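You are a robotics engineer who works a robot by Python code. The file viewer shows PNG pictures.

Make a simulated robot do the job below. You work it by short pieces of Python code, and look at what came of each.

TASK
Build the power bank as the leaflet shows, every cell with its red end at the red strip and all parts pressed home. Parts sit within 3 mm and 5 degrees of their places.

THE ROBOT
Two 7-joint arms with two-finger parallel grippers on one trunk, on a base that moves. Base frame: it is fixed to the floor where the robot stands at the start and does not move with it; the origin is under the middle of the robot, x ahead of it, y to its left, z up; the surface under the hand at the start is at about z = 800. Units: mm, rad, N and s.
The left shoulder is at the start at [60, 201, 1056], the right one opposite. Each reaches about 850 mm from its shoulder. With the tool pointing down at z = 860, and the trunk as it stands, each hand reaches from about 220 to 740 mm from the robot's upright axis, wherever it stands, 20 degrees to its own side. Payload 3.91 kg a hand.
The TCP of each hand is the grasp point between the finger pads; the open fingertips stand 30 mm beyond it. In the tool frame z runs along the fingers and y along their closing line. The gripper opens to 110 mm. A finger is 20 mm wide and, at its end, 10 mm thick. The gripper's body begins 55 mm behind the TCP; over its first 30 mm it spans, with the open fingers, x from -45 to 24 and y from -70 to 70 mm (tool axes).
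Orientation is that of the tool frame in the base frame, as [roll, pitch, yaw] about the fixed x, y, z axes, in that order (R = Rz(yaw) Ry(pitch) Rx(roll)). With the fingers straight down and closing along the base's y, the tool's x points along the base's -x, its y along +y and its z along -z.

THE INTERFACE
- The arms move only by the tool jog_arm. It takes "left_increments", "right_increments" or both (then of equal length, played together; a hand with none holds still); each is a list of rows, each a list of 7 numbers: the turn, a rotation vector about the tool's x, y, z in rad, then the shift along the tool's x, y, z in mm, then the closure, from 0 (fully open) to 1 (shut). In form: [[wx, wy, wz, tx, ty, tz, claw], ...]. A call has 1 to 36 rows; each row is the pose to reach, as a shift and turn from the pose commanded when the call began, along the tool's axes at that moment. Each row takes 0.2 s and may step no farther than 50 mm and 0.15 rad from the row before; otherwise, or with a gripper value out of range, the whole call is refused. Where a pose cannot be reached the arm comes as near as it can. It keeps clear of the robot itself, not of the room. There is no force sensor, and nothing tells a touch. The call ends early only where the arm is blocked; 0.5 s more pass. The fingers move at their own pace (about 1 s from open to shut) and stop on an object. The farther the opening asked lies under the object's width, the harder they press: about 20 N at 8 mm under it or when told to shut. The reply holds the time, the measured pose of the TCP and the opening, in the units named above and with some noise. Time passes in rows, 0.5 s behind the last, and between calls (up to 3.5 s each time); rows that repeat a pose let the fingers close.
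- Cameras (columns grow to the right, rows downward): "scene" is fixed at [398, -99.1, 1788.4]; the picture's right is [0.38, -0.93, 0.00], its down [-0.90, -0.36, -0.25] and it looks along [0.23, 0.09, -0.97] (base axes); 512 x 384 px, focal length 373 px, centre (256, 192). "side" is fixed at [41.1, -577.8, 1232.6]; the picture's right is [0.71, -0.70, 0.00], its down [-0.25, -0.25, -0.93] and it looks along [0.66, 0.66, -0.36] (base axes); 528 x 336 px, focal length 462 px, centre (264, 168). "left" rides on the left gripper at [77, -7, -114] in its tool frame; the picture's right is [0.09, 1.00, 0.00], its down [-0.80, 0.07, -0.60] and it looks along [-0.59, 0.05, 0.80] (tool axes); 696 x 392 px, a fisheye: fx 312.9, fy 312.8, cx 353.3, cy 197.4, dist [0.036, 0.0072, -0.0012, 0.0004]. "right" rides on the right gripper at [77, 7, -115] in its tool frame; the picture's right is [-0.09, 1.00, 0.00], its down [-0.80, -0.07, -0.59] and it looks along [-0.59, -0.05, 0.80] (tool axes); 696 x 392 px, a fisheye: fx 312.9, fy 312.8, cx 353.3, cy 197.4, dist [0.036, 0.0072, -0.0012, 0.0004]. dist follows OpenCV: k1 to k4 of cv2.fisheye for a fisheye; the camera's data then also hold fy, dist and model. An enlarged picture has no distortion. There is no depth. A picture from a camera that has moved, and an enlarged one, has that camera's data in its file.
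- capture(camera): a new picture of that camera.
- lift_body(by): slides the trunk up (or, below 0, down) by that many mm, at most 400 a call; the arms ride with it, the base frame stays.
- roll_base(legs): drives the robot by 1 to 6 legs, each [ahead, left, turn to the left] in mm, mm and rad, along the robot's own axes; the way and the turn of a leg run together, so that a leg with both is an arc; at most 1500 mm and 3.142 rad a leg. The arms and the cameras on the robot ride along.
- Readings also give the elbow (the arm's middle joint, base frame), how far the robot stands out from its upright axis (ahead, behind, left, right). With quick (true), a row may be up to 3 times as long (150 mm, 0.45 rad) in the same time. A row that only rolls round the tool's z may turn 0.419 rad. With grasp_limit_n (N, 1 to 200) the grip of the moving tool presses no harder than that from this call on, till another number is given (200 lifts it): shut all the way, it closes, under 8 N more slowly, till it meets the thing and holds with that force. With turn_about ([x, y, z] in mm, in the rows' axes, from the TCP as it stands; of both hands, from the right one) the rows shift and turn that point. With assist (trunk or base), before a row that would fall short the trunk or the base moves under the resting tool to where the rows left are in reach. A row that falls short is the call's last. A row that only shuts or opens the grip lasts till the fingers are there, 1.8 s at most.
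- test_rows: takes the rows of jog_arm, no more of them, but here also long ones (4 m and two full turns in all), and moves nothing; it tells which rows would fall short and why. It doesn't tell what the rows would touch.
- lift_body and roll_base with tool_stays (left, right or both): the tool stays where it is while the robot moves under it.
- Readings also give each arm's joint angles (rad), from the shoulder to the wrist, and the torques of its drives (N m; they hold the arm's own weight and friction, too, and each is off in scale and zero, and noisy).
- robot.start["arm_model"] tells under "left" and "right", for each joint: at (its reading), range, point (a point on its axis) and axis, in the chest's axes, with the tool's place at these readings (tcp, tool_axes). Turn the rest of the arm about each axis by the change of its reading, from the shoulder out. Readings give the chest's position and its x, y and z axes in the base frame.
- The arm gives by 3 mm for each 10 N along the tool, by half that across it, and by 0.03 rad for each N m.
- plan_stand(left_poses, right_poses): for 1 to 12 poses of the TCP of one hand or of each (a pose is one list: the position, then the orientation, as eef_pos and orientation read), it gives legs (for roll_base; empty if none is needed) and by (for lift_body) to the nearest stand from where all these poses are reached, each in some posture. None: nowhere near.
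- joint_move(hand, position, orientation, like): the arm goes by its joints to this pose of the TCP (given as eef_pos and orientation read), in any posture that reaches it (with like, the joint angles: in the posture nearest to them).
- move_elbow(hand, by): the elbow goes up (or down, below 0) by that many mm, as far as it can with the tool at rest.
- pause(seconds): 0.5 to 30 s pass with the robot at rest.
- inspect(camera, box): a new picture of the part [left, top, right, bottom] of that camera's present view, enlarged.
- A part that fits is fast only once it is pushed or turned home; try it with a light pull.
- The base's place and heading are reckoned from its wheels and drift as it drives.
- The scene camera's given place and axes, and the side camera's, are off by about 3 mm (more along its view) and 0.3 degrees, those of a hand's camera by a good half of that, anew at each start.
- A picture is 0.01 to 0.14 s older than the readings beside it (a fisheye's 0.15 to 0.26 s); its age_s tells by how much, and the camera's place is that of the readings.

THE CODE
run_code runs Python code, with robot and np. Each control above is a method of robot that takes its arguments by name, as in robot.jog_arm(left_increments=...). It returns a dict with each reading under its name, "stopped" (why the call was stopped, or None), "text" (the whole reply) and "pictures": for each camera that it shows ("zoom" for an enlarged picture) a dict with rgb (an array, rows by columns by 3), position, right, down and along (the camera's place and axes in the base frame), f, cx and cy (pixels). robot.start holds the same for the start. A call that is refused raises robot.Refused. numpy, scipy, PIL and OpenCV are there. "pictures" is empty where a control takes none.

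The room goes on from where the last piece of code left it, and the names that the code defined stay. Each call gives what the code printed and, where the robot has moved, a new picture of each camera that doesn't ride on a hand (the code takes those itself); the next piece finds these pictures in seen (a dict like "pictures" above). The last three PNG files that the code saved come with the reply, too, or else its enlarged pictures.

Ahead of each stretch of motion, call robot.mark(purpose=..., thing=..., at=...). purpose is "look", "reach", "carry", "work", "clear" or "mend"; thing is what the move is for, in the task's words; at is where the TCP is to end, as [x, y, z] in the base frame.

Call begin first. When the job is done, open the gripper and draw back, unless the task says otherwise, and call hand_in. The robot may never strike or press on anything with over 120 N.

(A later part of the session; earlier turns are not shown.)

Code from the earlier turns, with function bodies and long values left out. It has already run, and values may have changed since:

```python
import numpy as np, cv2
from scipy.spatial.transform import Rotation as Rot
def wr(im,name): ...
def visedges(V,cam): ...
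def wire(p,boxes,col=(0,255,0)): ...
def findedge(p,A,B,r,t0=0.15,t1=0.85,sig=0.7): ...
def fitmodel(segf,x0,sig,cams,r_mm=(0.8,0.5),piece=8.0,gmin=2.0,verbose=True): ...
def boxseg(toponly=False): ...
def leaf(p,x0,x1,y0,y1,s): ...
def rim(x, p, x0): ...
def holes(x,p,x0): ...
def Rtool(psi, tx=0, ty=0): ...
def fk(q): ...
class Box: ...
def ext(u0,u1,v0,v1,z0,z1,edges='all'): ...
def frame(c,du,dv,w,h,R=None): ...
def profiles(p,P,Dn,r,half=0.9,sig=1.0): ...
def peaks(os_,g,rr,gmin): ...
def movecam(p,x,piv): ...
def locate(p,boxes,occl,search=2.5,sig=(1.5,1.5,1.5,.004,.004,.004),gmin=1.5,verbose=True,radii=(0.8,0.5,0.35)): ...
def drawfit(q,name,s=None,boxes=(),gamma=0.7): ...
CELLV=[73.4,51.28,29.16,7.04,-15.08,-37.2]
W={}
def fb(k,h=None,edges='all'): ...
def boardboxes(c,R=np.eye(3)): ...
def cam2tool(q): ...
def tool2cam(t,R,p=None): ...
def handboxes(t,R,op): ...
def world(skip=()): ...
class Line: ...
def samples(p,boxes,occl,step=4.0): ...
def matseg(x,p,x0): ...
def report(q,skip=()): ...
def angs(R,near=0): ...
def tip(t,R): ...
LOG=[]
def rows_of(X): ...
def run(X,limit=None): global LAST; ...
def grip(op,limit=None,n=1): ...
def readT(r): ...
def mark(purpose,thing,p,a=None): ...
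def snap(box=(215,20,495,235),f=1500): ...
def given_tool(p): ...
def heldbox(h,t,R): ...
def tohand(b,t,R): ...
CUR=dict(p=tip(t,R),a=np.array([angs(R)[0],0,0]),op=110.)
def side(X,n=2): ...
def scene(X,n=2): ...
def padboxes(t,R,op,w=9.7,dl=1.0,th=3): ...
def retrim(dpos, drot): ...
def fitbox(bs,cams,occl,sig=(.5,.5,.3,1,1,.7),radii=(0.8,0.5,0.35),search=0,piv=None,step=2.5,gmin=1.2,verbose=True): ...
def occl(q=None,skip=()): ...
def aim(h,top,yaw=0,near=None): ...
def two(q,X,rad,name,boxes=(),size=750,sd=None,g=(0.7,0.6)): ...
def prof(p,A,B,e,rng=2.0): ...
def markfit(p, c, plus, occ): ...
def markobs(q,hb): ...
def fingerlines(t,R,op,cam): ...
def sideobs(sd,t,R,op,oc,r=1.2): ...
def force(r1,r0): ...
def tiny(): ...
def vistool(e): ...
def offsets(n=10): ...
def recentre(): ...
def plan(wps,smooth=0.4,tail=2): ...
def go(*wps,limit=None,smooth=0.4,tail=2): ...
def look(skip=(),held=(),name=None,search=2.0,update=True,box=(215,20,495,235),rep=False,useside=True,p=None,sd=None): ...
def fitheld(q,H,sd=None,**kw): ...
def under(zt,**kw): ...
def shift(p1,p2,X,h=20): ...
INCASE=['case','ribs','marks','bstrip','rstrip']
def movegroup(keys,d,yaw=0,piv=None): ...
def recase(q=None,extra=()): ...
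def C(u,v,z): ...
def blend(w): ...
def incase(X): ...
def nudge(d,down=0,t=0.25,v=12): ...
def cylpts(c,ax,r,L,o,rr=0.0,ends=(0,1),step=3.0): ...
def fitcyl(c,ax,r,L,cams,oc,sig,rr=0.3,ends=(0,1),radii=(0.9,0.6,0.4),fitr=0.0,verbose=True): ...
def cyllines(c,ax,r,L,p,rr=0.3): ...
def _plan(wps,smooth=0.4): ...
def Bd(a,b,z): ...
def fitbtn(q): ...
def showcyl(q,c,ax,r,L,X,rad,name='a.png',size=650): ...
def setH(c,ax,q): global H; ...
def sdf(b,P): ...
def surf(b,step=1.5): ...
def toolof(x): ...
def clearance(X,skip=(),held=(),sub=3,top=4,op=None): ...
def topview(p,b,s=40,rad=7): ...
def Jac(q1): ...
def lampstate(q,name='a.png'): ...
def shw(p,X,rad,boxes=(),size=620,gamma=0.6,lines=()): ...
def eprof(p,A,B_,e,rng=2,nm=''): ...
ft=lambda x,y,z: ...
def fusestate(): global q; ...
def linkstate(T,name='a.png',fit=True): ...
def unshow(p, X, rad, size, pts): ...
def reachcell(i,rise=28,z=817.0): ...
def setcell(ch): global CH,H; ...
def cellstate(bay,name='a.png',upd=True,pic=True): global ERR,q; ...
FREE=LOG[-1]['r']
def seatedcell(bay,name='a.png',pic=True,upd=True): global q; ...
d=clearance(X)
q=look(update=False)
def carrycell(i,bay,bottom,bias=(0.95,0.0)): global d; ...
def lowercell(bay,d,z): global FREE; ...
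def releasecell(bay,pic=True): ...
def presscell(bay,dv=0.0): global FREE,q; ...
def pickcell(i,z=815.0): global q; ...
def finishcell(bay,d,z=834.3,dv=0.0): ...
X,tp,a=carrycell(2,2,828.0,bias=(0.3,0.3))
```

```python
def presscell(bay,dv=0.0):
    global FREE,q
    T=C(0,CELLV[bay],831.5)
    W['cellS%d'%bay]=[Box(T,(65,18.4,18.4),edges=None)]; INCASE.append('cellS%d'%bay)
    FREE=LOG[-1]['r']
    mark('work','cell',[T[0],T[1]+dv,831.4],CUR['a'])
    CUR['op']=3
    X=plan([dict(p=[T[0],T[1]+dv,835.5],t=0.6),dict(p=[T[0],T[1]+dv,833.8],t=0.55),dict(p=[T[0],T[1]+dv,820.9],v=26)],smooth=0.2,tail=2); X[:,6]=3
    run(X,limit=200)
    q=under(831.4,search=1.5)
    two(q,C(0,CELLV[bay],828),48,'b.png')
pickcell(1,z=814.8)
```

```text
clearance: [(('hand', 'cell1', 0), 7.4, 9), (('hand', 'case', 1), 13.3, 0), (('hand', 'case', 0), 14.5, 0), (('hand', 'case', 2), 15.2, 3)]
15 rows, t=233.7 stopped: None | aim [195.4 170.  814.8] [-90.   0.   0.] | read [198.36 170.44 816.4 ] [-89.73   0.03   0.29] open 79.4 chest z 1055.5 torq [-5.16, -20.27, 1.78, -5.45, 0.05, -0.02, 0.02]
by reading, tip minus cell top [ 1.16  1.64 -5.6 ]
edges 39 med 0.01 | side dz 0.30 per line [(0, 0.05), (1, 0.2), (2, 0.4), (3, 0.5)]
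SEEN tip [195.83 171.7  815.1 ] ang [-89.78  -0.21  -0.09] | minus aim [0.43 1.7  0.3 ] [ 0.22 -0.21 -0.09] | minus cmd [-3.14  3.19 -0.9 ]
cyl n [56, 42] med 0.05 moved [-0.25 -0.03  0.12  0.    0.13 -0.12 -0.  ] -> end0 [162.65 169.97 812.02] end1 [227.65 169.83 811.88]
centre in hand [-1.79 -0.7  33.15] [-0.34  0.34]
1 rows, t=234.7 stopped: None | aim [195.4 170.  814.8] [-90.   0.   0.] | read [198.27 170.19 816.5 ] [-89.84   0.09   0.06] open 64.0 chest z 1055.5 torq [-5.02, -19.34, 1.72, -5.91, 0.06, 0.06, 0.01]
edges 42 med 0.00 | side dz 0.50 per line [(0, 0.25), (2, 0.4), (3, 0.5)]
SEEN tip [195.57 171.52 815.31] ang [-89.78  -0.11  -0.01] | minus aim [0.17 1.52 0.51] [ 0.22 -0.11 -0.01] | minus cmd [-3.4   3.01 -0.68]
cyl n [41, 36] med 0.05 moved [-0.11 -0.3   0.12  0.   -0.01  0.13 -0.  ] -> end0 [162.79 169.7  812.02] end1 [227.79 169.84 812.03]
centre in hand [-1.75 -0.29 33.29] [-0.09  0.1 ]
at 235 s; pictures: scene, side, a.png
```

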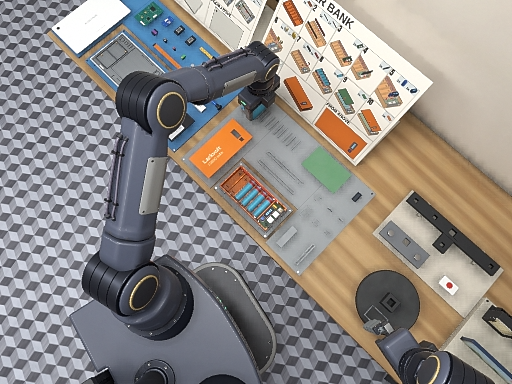

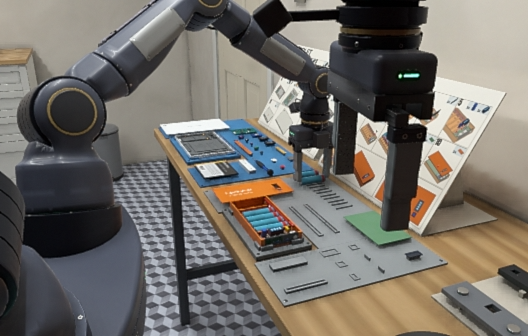

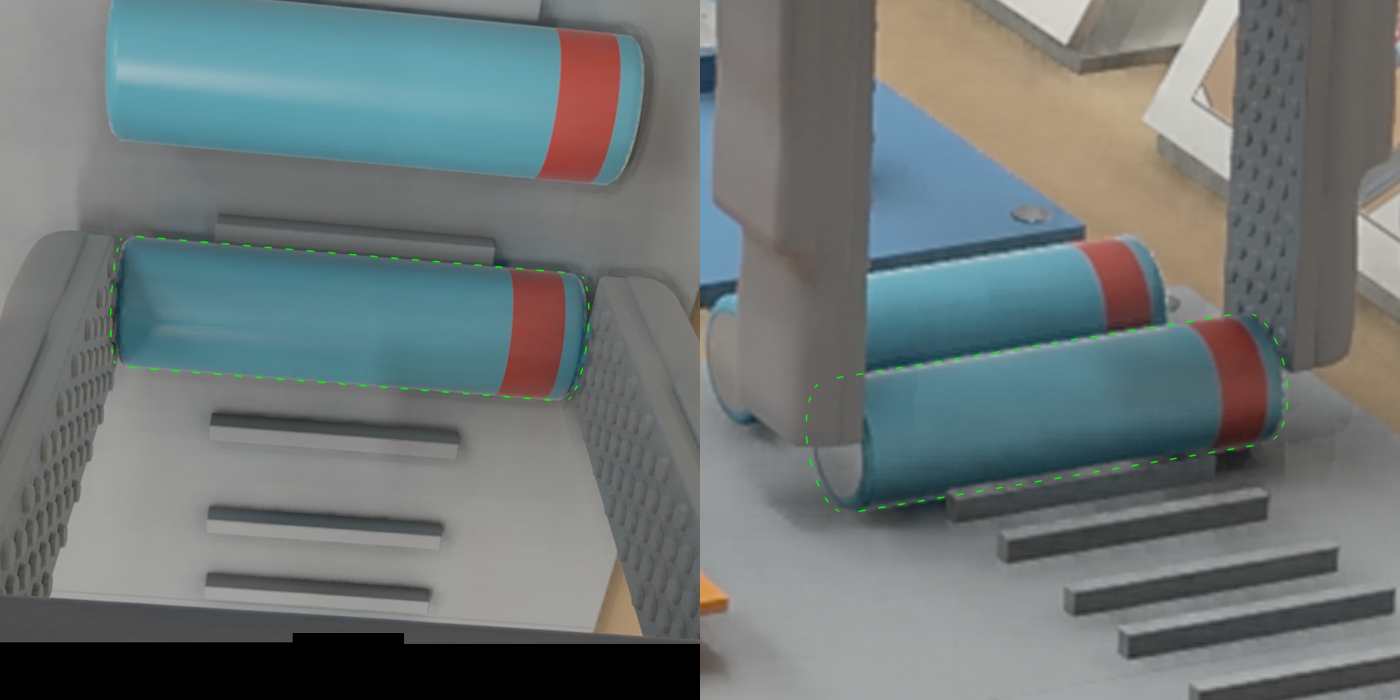

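```python
recase()
X,tp,a=carrycell(1,1,828.0,bias=(0.3,0.1)); assert d>1.0
mark('carry','cell',[tp[0],tp[1],833.8],a)
run(X); assert CUR['opm']>62
cellstate(1)
```

```text
case at [-0.2  -0.38] yaw 0.12 moved [-0.6   0.17]
clearance: [(('held', 'rstrip', 0), 2.0, 9), (('held', 'bstrip', 0), 2.5, 9), (('held', 'cellS2', 0), 3.8, 9), (('held', 'case', 0), 4.7, 8)]
14 [ -0.01  52.75 840.79]
14 rows, t=237.6 stopped: None | aim [ -0.01  52.75 840.79] [-89.88   0.     0.  ] | read [  2.09  51.15 840.4 ] [-89.73  -0.15   0.29] open 64.0 chest z 1056.1 torq [-3.15, -12.61, 1.5, -3.87, 0.09, 0.1, -0.04]
edges 150 med 0.06 | side dz -1.80 per line [(0, -0.1), (2, -0.6), (3, -1.8)]
SEEN tip [  0.58  53.01 840.24] ang [-89.81   0.23   0.21] | minus aim [ 0.59  0.26 -0.55] [0.07 0.23 0.21] | minus cmd [-2.89  2.02  0.7 ]
cell in hand [-2.03 -0.06 33.93] | centre minus seat [ 0.81  0.1  13.9 ] bottom 827.1 axis [ 0.29 -0.07]
at 238 s; pictures: scene, side, a.png
```

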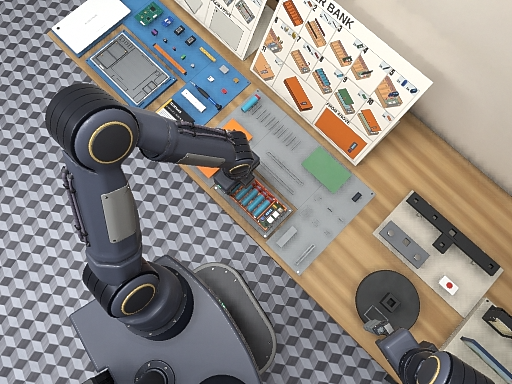

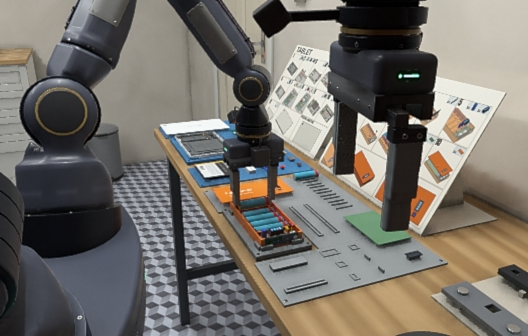

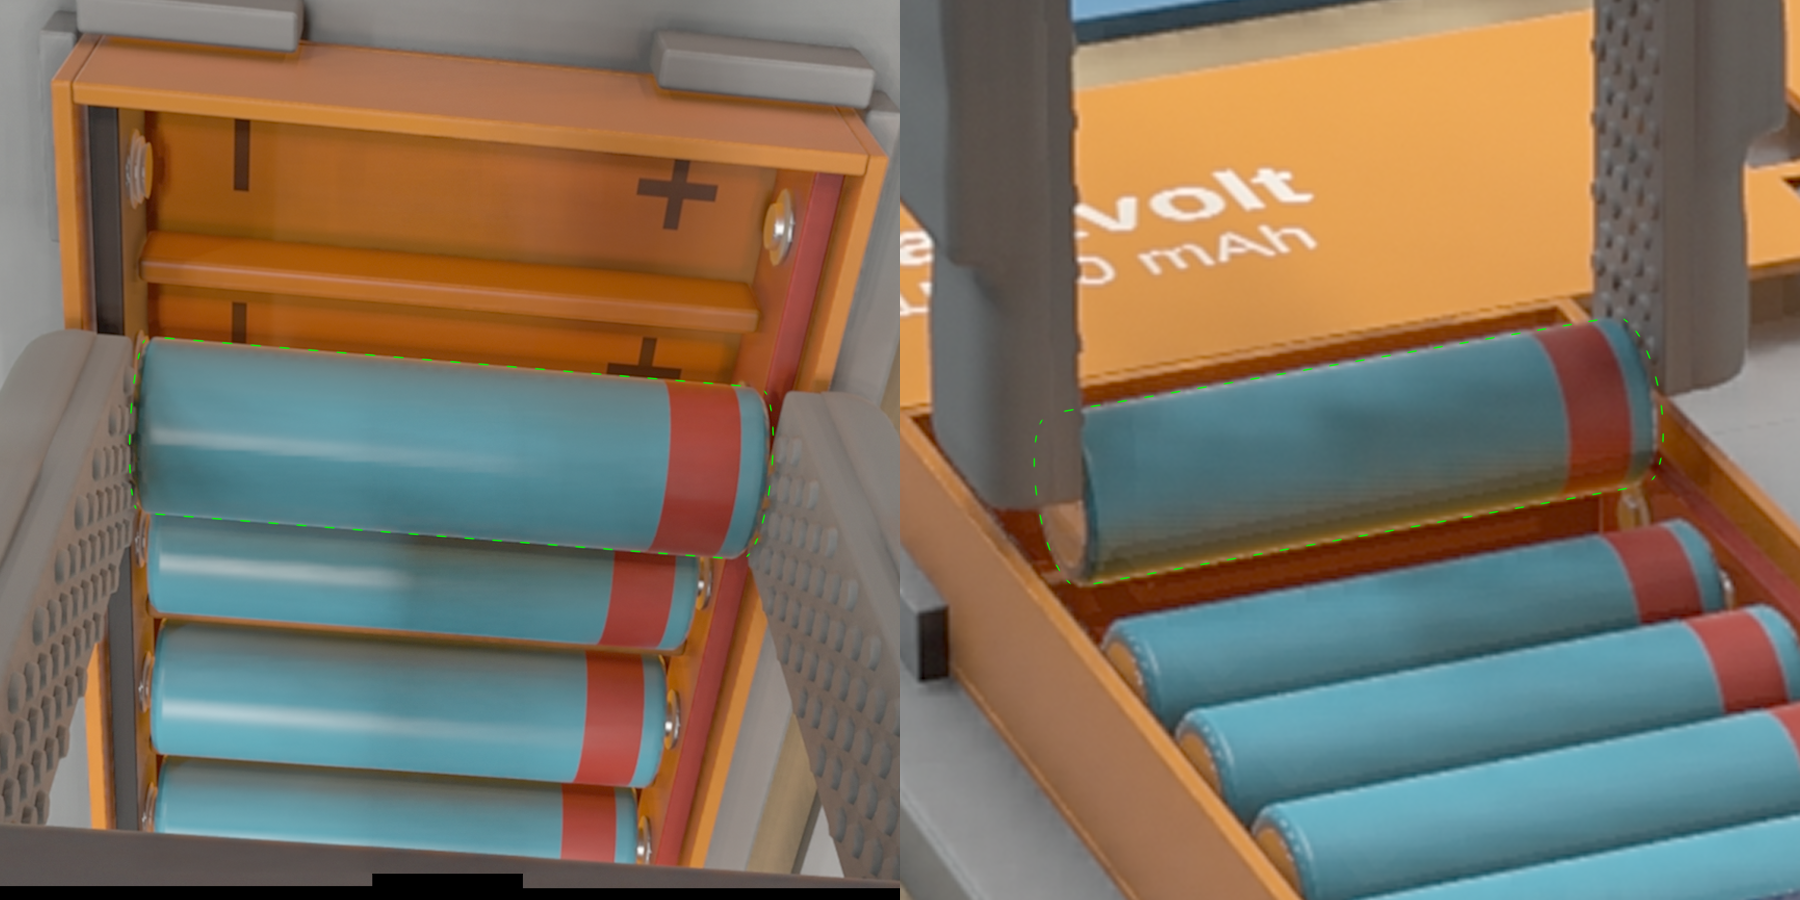

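```python
finishcell(1,[-0.45,0.0],z=834.5)
```

```text
6 rows, t=238.9 stopped: None | aim [  0.13  53.01 834.5 ] [-89.81   0.23   0.21] | read [  2.11  51.37 835.6 ] [-89.73  -0.15   0.29] open 64.0 chest z 1056.1 torq [-3.38, -11.65, 1.32, -3.45, 0.04, 0.14, 0.03]
edges 140 med 0.06 | side dz -1.35 per line [(0, -0.5), (2, -1.15), (3, -1.65)]
SEEN tip [ -0.65  53.15 834.95] ang [-89.83   0.29   0.13] | minus aim [-0.78  0.14  0.45] [-0.02  0.05 -0.08] | minus cmd [-3.72  2.17  1.15]
cell in hand [-2.18 -0.03 34.19] | centre minus seat [-0.39  0.09  8.35] bottom 821.6 axis [0.33 0.07]
[-0.11  0.67  2.61]
3 rows, t=240.0 stopped: None | aim [ -0.65  53.15 836.75] [-89.83   0.29   0.13] | read [  1.14  51.21 836.  ] [-89.73  -0.03   0.29] open 70.2 chest z 1056.1 torq [-3.19, -12.37, 1.36, -3.39, 0.06, 0.02, -0.02]
edges 155 med 0.07 | side dz -0.90 per line [(0, -0.3), (1, -0.6), (2, -1.8), (3, -1.6)]
SEEN tip [ -0.49  53.32 835.54] ang [-89.87   0.48   0.1 ] | minus aim [ 0.16  0.16 -1.21] [-0.03  0.19 -0.02] | minus cmd [-3.54  2.33 -0.06]
cell centre minus seat [-0.63 -0.36 -0.13] axis [ 0.19 -0.12]
12 rows, t=243.6 stopped: None | aim [ -0.31  50.9  820.9 ] [-89.87   0.48   0.1 ] | read [  2.55  48.33 831.7 ] [-89.84  -0.26   0.17] open 2.5 chest z 1054.5 torq [-1.73, -3.18, 0.41, -0.01, 0.3, -0.63, -0.02]
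edges 198 med 0.05 | side dz -0.35 per line [(0, -0.5), (1, -0.35), (2, -0.4), (3, -0.05)]
SEEN tip [  0.45  50.43 831.6 ] ang [-89.83  -0.14   0.24] | minus aim [ 0.75 -0.46  0.2 ] [ 0.04 -0.62  0.13] | minus cmd [-2.99  1.85 10.64]
force [-2.81  3.56 28.88]
at 244 s; pictures: scene, side, a.png, b.png
```

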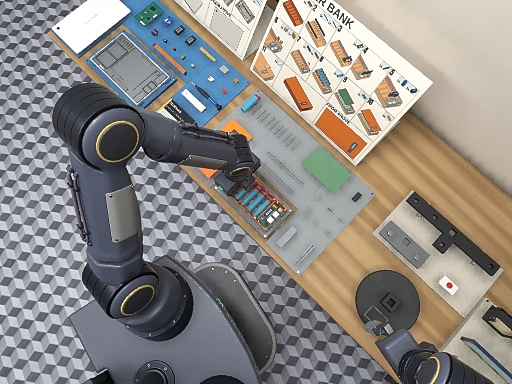

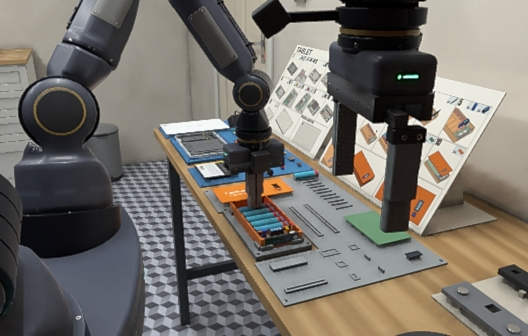

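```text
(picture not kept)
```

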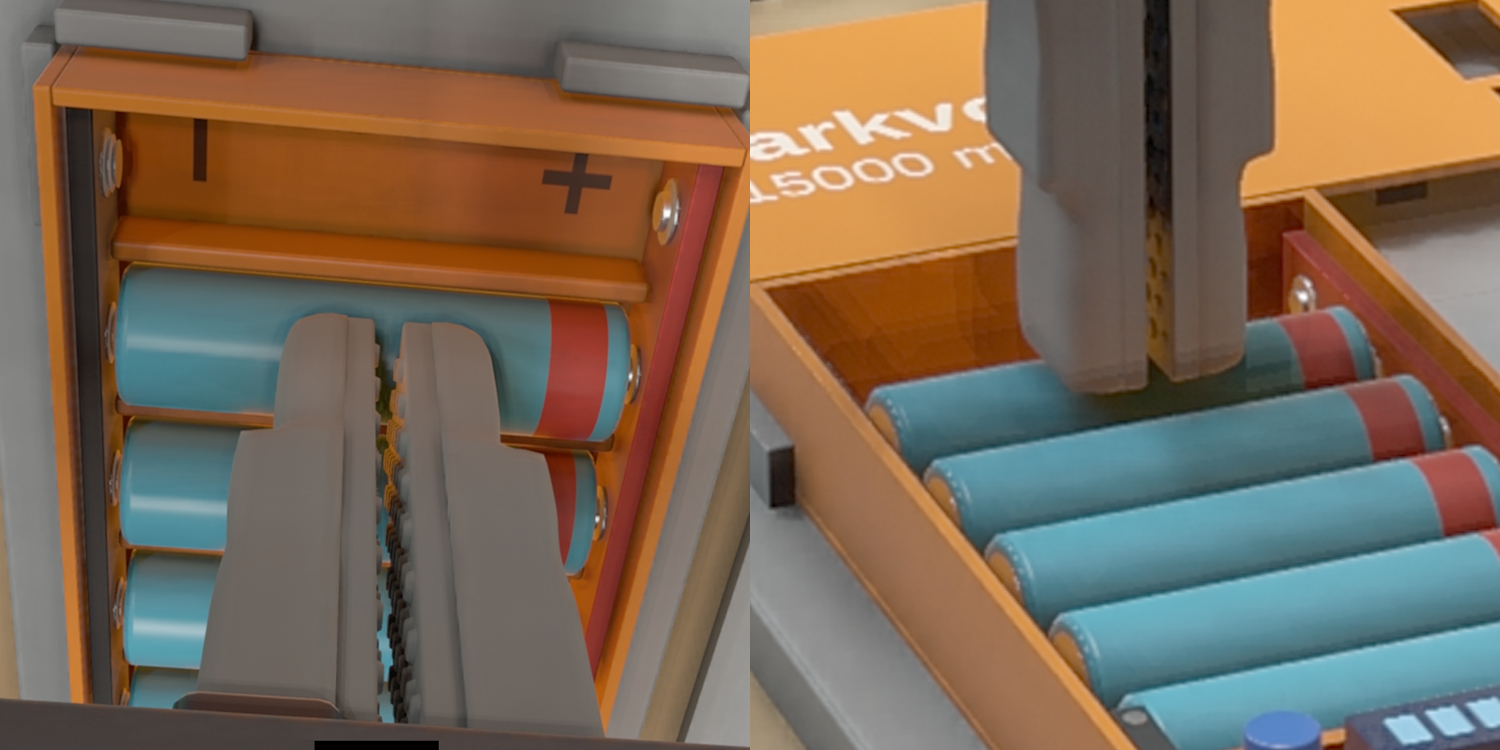

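```python
recentre()
X,cp=reachcell(0,z=814.8)
t=robot.test_rows(left_increments=np.array(rows_of(X)).tolist())['text']; print(t[:200]); assert 'every row is in reach' in t
pickcell(0,z=814.8)
```

```text
every row is in reach
clearance: [(('hand', 'cell0', 0), 7.3, 9), (('hand', 'case', 1), 12.4, 0), (('hand', 'case', 0), 13.8, 0), (('hand', 'cellS1', 0), 14.3, 0)]
15 rows, t=246.7 stopped: None | aim [195.4 203.  814.8] [-90.   0.   0.] | read [199.39 200.79 816.7 ] [-89.84  -0.44   0.06] open 80.0 chest z 1055.9 torq [-4.76, -20.56, 1.38, -5.79, -0.05, -0.09, 0.06]
by reading, tip minus cell top [ 2.19 -1.01 -5.3 ]
edges 28 med 0.01 | side dz 0.85 per line [(0, 1.0), (1, 0.8), (2, 1.0), (3, 0.6)]
SEEN tip [196.41 203.45 815.94] ang [-89.94  -0.41  -0.3 ] | minus aim [1.01 0.45 1.14] [ 0.06 -0.41 -0.3 ] | minus cmd [-2.79  2.8  -1.14]
cyl n [54, 52] med 0.08 moved [-0.18 -0.16  0.01  0.   -0.2   0.13 -0.  ] -> end0 [162.72 202.84 811.91] end1 [227.72 202.99 812.14]
centre in hand [-0.51 -1.22 33.91] [0.07 0.2 ]
1 rows, t=247.9 stopped: None | aim [195.4 203.  814.8] [-90.   0.   0.] | read [199.77 200.42 816.7 ] [-89.84  -0.26   0.  ] open 64.2 chest z 1055.9 torq [-4.7, -20.71, 1.93, -5.65, 0.09, 0.2, -0.04]
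edges 32 med 0.01 | side dz 0.55 per line [(0, 0.4), (2, 0.45), (3, 0.6)]
SEEN tip [195.9  203.26 816.05] ang [-89.92  -0.37  -0.07] | minus aim [0.5  0.26 1.25] [ 0.08 -0.37 -0.07] | minus cmd [-3.29  2.61 -1.02]
cyl n [43, 48] med 0.05 moved [ 0.18 -0.3   0.09  0.   -0.2   0.13 -0.  ] -> end0 [163.08 202.7  811.99] end1 [228.08 202.85 812.21]
centre in hand [-0.48 -0.35 33.95] [0.05 0.17]
at 248 s; pictures: scene, side, a.png
```

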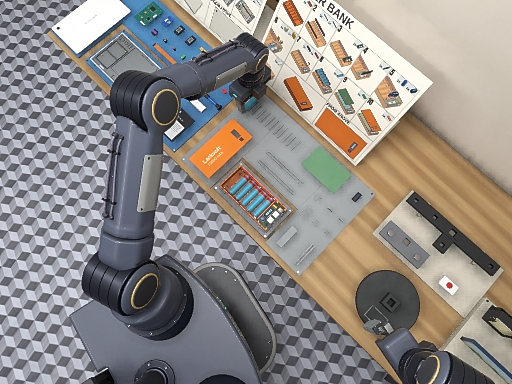

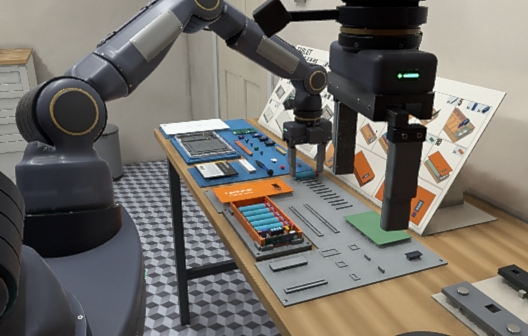

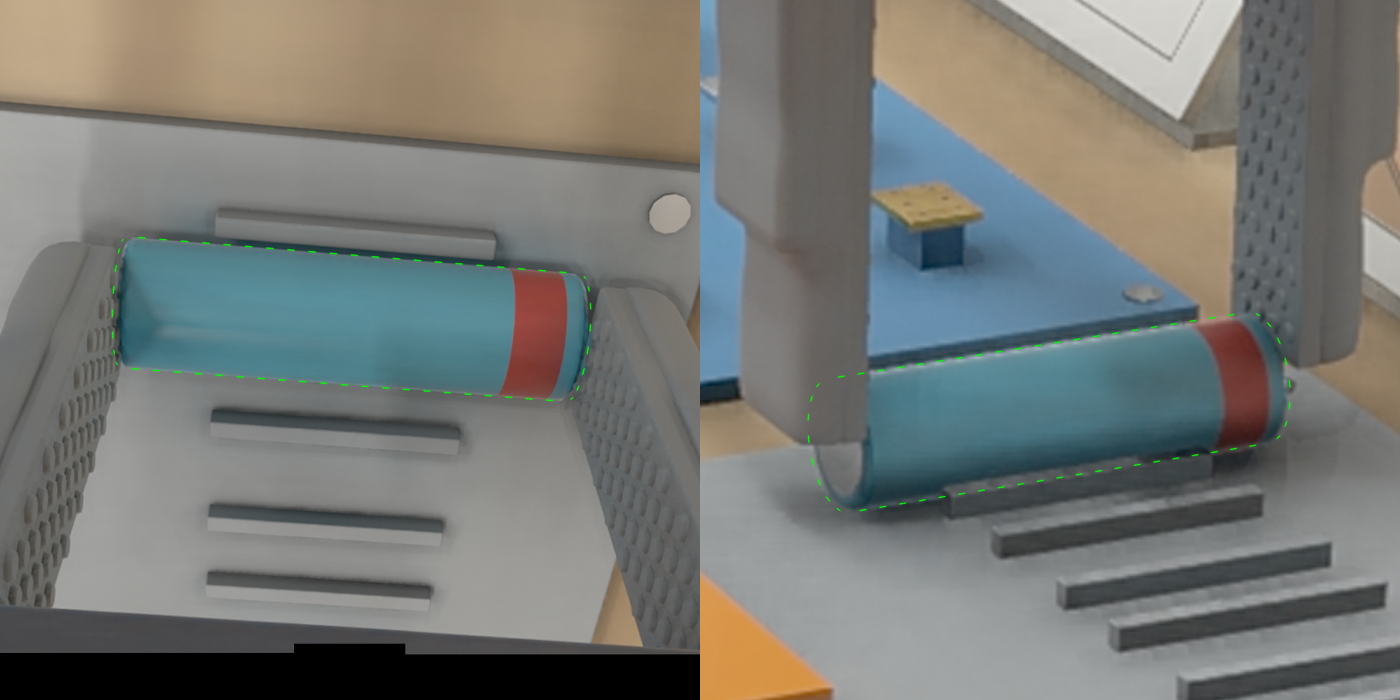

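```python
recase()
X,tp,a=carrycell(0,0,829.5,bias=(0.1,-0.9)); assert d>1.0
mark('carry','cell',[tp[0],tp[1],833.8],a)
run(X); assert CUR['opm']>62
cellstate(0)
```

```text
case at [-0.15 -0.48] yaw 0.09 moved [ 0.05 -0.1 ]
clearance: [(('held', 'case', 2), 1.4, 8), (('held', 'rstrip', 0), 2.2, 9), (('held', 'bstrip', 0), 2.3, 9), (('held', 'cellS1', 0), 2.8, 9)]
14 [ -0.16  72.49 842.95]
14 rows, t=250.8 stopped: None | aim [ -0.16  72.49 842.95] [-89.91   0.     0.  ] | read [  2.18  70.98 841.8 ] [-89.84  -0.15  -0.  ] open 64.2 chest z 1055.5 torq [-2.96, -12.55, 1.6, -3.99, 0.06, 0.03, -0.06]
edges 124 med 0.04 | side dz -0.95 per line [(0, -0.2), (2, -0.95), (3, -0.95)]
SEEN tip [ -0.05  72.59 841.8 ] ang [-89.92   0.23   0.03] | minus aim [ 0.11  0.1  -1.16] [-0.01  0.23  0.03] | minus cmd [-2.87  2.    0.62]
cell in hand [-0.59 -0.07 34.26] | centre minus seat [ 0.12 -0.92 15.14] bottom 828.3 axis [ 0.22 -0.22]
at 251 s; pictures: scene, side, a.png
```

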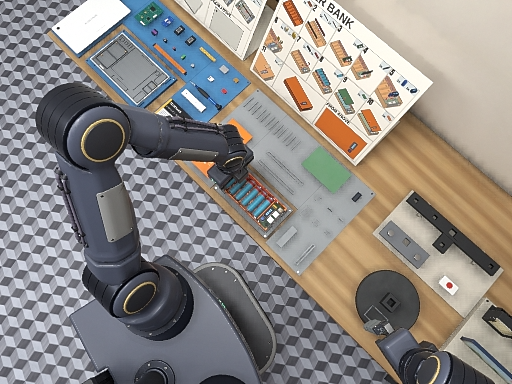

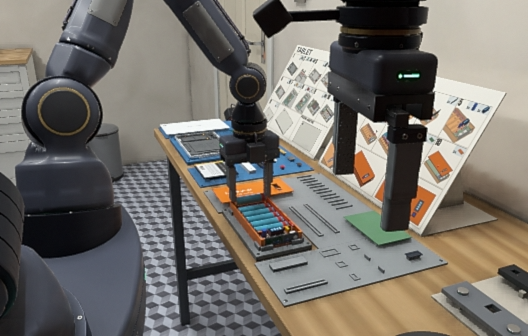

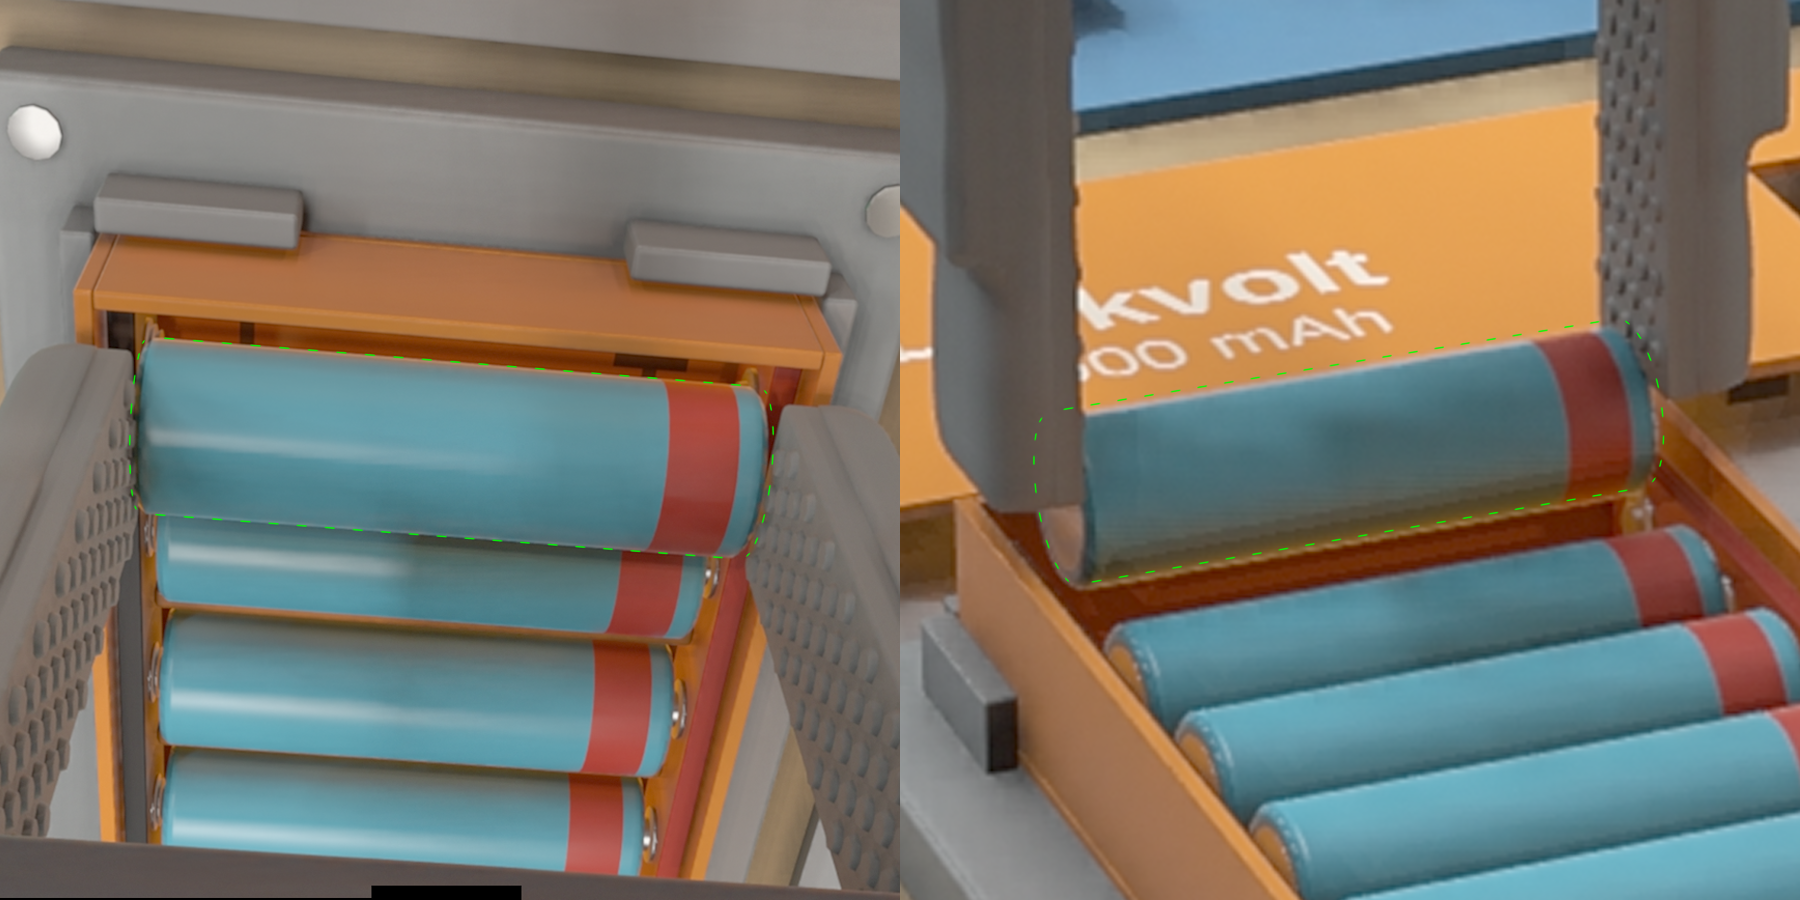

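```python
finishcell(0,[0.15,0.45],z=834.4,dv=-3.5)
```

```text
6 rows, t=252.1 stopped: None | aim [  0.1   73.04 834.4 ] [-89.92   0.23   0.03] | read [  2.36  70.17 836.8 ] [-89.84  -0.26  -0.  ] open 64.2 chest z 1055.5 torq [-3.15, -12.51, 1.53, -3.45, 0.0, 0.02, 0.02]
edges 112 med 0.05 | side dz -0.80 per line [(0, 0.2), (2, -0.55), (3, -1.0)]
SEEN tip [  0.32  72.82 834.38] ang [-89.97   0.1    0.08] | minus aim [ 0.22 -0.22 -0.02] [-0.04 -0.13  0.05] | minus cmd [-2.74  1.76  0.59]
cell in hand [-0.98 -0.01 34.92] | centre minus seat [ 0.55 -1.08  7.06] bottom 820.3 axis [ 0.14 -0.16]
[ 0.84  0.54 -0.45]
3 rows, t=253.3 stopped: None | aim [  0.32  72.82 836.18] [-89.97   0.1    0.08] | read [  1.42  69.69 837.2 ] [-89.84  -0.15  -0.  ] open 70.3 chest z 1055.5 torq [-3.2, -11.72, 1.46, -3.92, 0.07, 0.07, -0.02]
edges 127 med 0.03 | side dz 0.20 per line [(0, -1.8), (1, 0.5), (2, -0.6), (3, -0.35)]
SEEN tip [ -0.64  72.97 835.65] ang [-89.94   0.28   0.04] | minus aim [-0.96  0.16 -0.53] [ 0.02  0.18 -0.04] | minus cmd [-3.68  1.92  0.07]
cell centre minus seat [-0.48 -0.32 -0.27] axis [ 0.13 -0.12]
12 rows, t=256.7 stopped: None | aim [ -0.26  69.42 820.9 ] [-89.94   0.28   0.04] | read [  1.99  68.31 830.9 ] [-90.01  -0.26   0.69] open 2.6 chest z 1056.0 torq [-1.86, -3.67, 0.58, -0.71, 0.31, -0.83, 0.06]
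edges 170 med 0.06 | side dz 0.00 per line [(0, -0.75), (1, 0.0), (2, -0.75), (3, 0.0)]
SEEN tip [ -0.3   70.19 831.69] ang [-89.87  -0.28   0.77] | minus aim [-0.05  0.77  0.29] [ 0.07 -0.56  0.73] | minus cmd [-3.92  2.64 10.86]
force [-2.53  2.92 25.53]
at 257 s; pictures: scene, side, a.png, b.png
```

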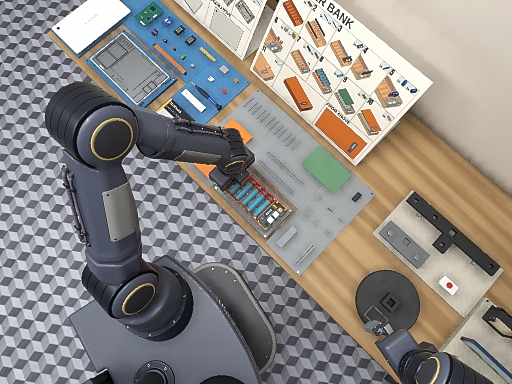

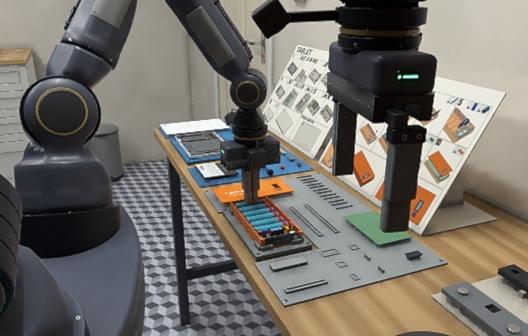

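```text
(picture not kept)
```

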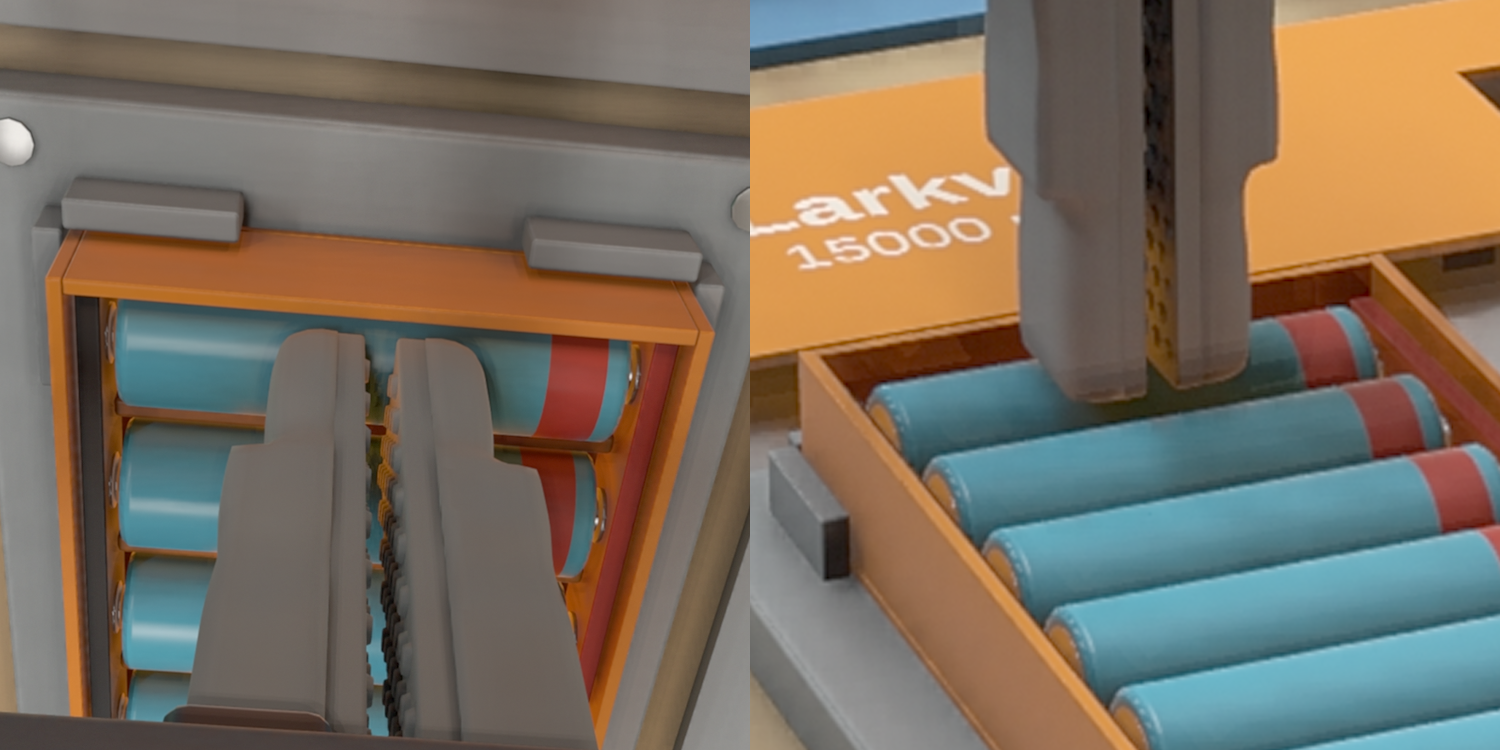

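```python
pb=W['pad'][0]; print(pb.__dict__)
cams=[scene(pb.c+[du,dv,0],n=2) for du in (-20,20) for dv in (-35,35)]+[side(pb.c+[0,dv,0],n=2) for dv in (-35,35)]
B=fitbox([Box(pb.c,pb.size,R=pb.R,edges='top')],cams,[],sig=(0.5,0.5,0.3,0.1,0.1,0.5),step=4)
ims=[shw(cams[4],pb.c+[-37,-60,0],25,B,size=600),shw(cams[0],pb.c+[-30,-50,0],30,B,size=600),shw(cams[3],pb.c+[30,50,0],30,B,size=600)]
m=min(len(i) for i in ims); wr(np.hstack([i[:m] for i in ims]),'a.png')
```

```text
{'c': array([200.55, -85.1 , 811.2 ]), 'size': array([ 74.5, 120.3,   0.8]), 'R': array([[1., 0., 0.],
       [0., 1., 0.],
       [0., 0., 1.]]), 'edges': 'top'}
fit n [57, 71, 69, 56, 54, 50] med 0.02 moved [-0.03 -0.09  0.05 -0.05 -0.01  0.02] -> top [200.52 -85.19 811.25] rpy [-0.05 -0.01  0.02]
at 257 s; pictures: a.png
```

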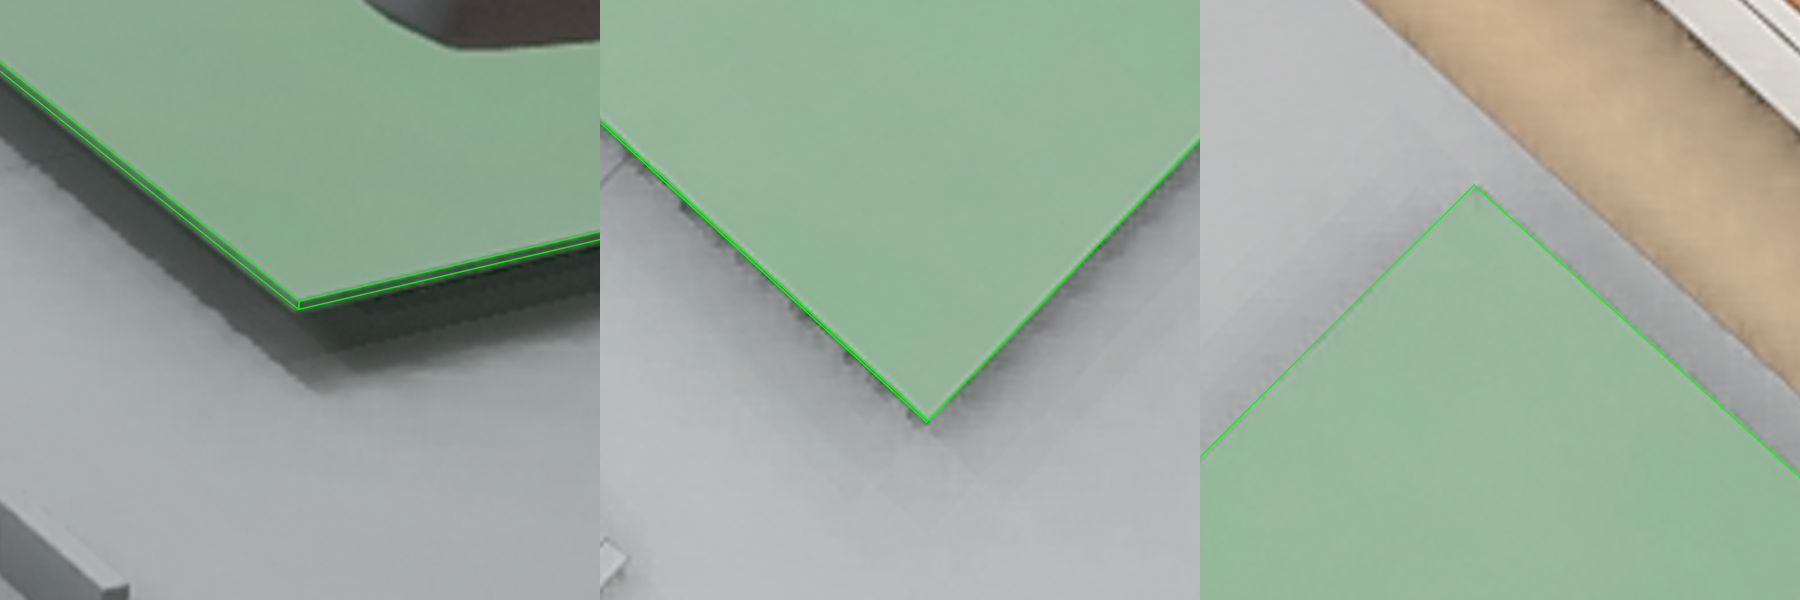

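```python
W['pad']=B; pb=B[0]
recentre()
p0=CUR['p']; cp=pb.c; u=(cp-p0)[:2]; u/=np.linalg.norm(u)
X=plan([dict(dz=28,v=70),dict(p=[p0[0]+u[0]*25,p0[1]+u[1]*25,852],op=90),dict(p=[cp[0]-u[0]*14,cp[1]-u[1]*14,838],a=[-90,0,0]),dict(p=[cp[0],cp[1],826],v=100),dict(p=[cp[0],cp[1],808.0],v=55)]); X[1:,6]=90
d=clearance(X[2:]); t=robot.test_rows(left_increments=np.array(rows_of(X)).tolist())['text']; print(t[:200]); assert d>2.5 and 'every row is in reach' in t
mark('reach','green pad',[cp[0],cp[1],808],[-90,0,0])
run(X,limit=12)
q=look(rep=True,box=(180,10,530,260))
h=tohand(pb,*q['tool']); print('pad in hand',h.c,Rot.from_matrix(h.R).as_euler('xyz',degrees=True),'| reading says tip',tip(*LOG[-1]['read'])+[-1.8,1.2,-0.9])
two(q,cp,70,'a.png',boxes=[pb]+handboxes(*q['tool'],CUR['opm'])[:4:2],size=850)
```

```text
clearance: [(('hand', 'pad', 0), 7.7, 9), (('hand', 'case', 0), 12.7, 4), (('hand', 'case', 1), 12.8, 0), (('hand', 'cellS4', 0), 14.9, 3)]
every row is in reach
15 rows, t=259.8 stopped: None | aim [200.52 -85.19 808.  ] [-90.   0.   0.] | read [202.29 -87.95 809.2 ] [-89.96  -0.49   0.17] open 89.9 chest z 1056.4 torq [-6.38, -19.13, 1.79, -5.41, -0.01, -0.04, 0.06]
edges 109 med 0.03 | side dz 0.65 per line [(0, 0.95), (1, -0.4), (2, 0.35), (3, 0.65)]
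SEEN tip [200.59 -85.58 808.77] ang [-89.93  -0.71  -0.07] | minus aim [ 0.07 -0.39  0.77] [ 0.07 -0.71 -0.07] | minus cmd [-2.97  2.2  -0.8 ]
mat(16) [-0.01  0.  ]; pad(48) [ 0.02 -0.  ]; stands(40) [-0.02  0.06]; nests(5) [ 0.03 -0.  ]
pad in hand [ 0.39 -0.04 27.52] [-179.99   -0.71   90.05] | reading says tip [200.49 -86.75 808.3 ]
at 260 s; pictures: scene, side, a.png
```

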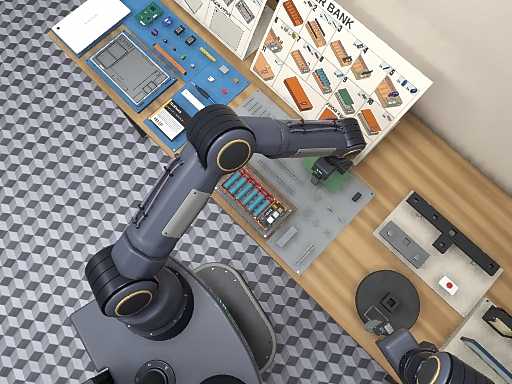

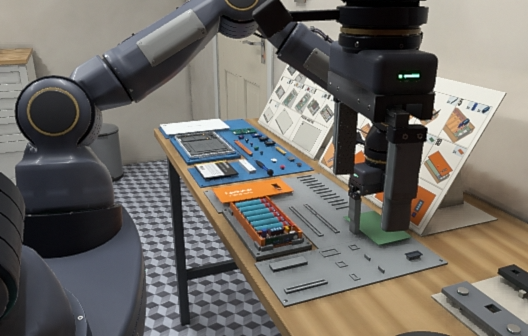

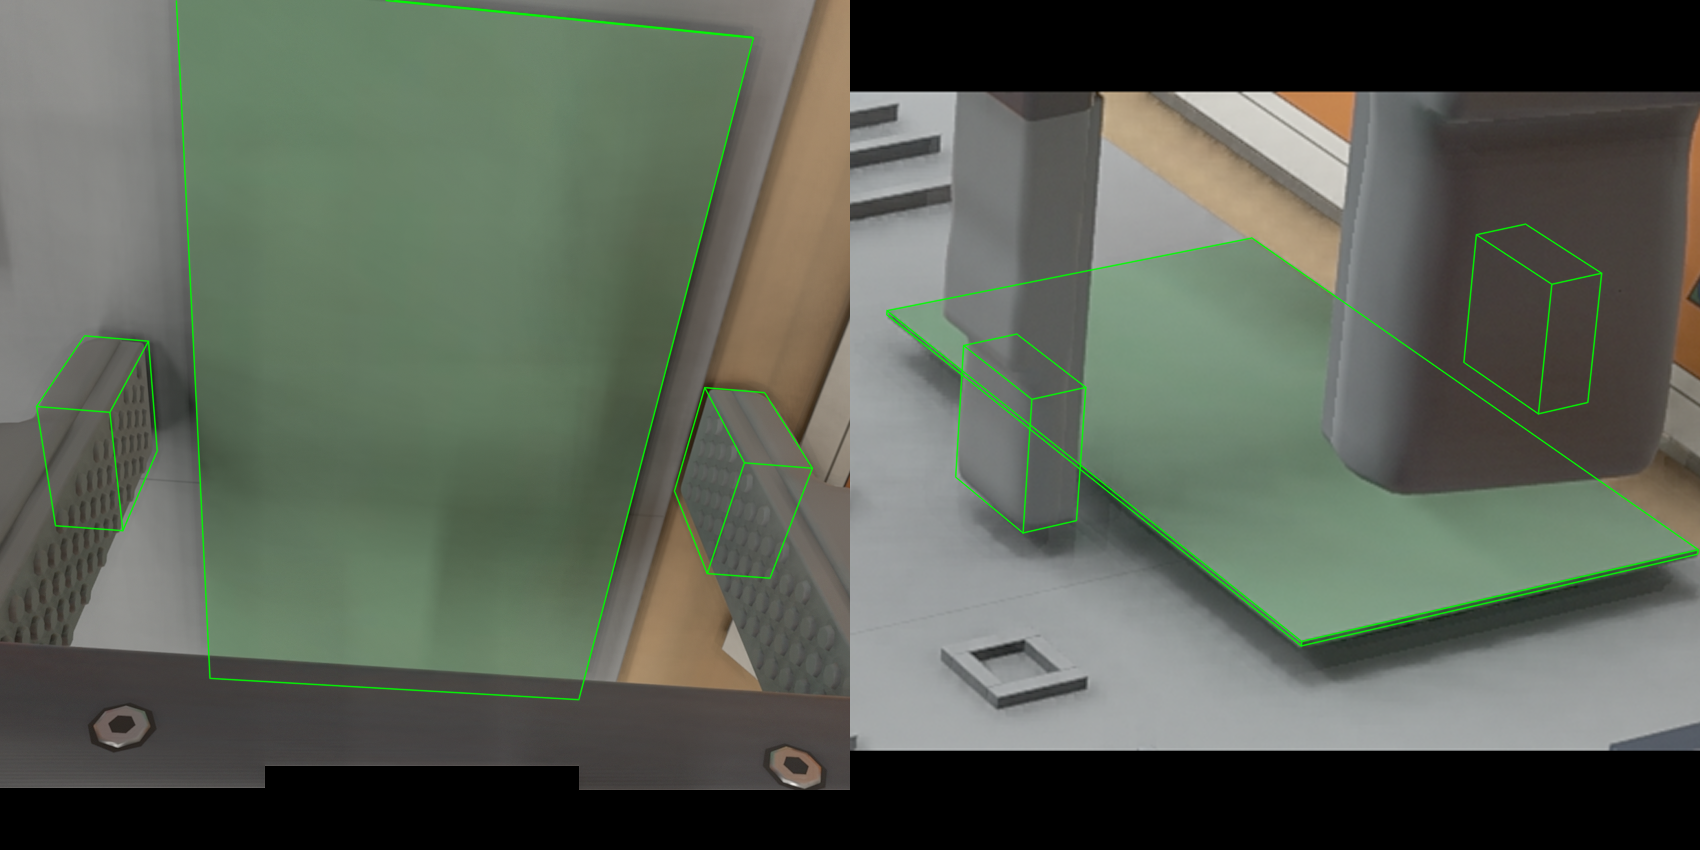

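```python
x=np.r_[CUR['p']+[0,0.2,-1.4],CUR['a'],CUR['op']]
run(np.array([x,np.r_[x[:6],0]]),limit=12)
PBOX=(180,10,530,260)
q=look(rep=True,skip=['pad'],box=PBOX,update=False)
B=fitbox([pb],[q,q['sd']],occl(q,['pad']),sig=(0.6,0.6,0.1,0.1,0.1,0.5),step=3)
H=tohand(B[0],*q['tool']); print('pad in hand',H.c,Rot.from_matrix(H.R).as_euler('xyz',degrees=True))
two(q,cp,70,'a.png',boxes=B,size=850)
```

```text
2 rows, t=261.1 stopped: None | aim [200.59 -85.38 807.37] [-89.93  -0.71  -0.07] | read [202.49 -87.93 807.5 ] [-89.96  -0.26   0.17] open 73.8 chest z 1056.4 torq [-6.44, -19.22, 2.0, -5.49, 0.03, 0.08, 0.03]
edges 55 med 0.02 | side dz 0.65 per line [(0, -1.35), (1, 0.0), (2, 0.55), (3, 0.7)]
SEEN tip [200.56 -85.65 806.89] ang [-89.92  -0.53  -0.03] | minus aim [-0.03 -0.27 -0.48] [0.01 0.18 0.04] | minus cmd [-3.    1.93 -1.28]
mat(12) [0. 0.]; stands(40) [-0.    0.02]
fit n [54, 65] med 0.02 moved [ 0.06  0.52  0.28 -0.    0.06 -0.02] -> top [200.58 -84.68 811.53] rpy [-0.06  0.06 -0.  ]
pad in hand [ 0.97  0.06 25.36] [179.97  -0.58  90.08]
at 261 s; pictures: scene, side, a.png
```

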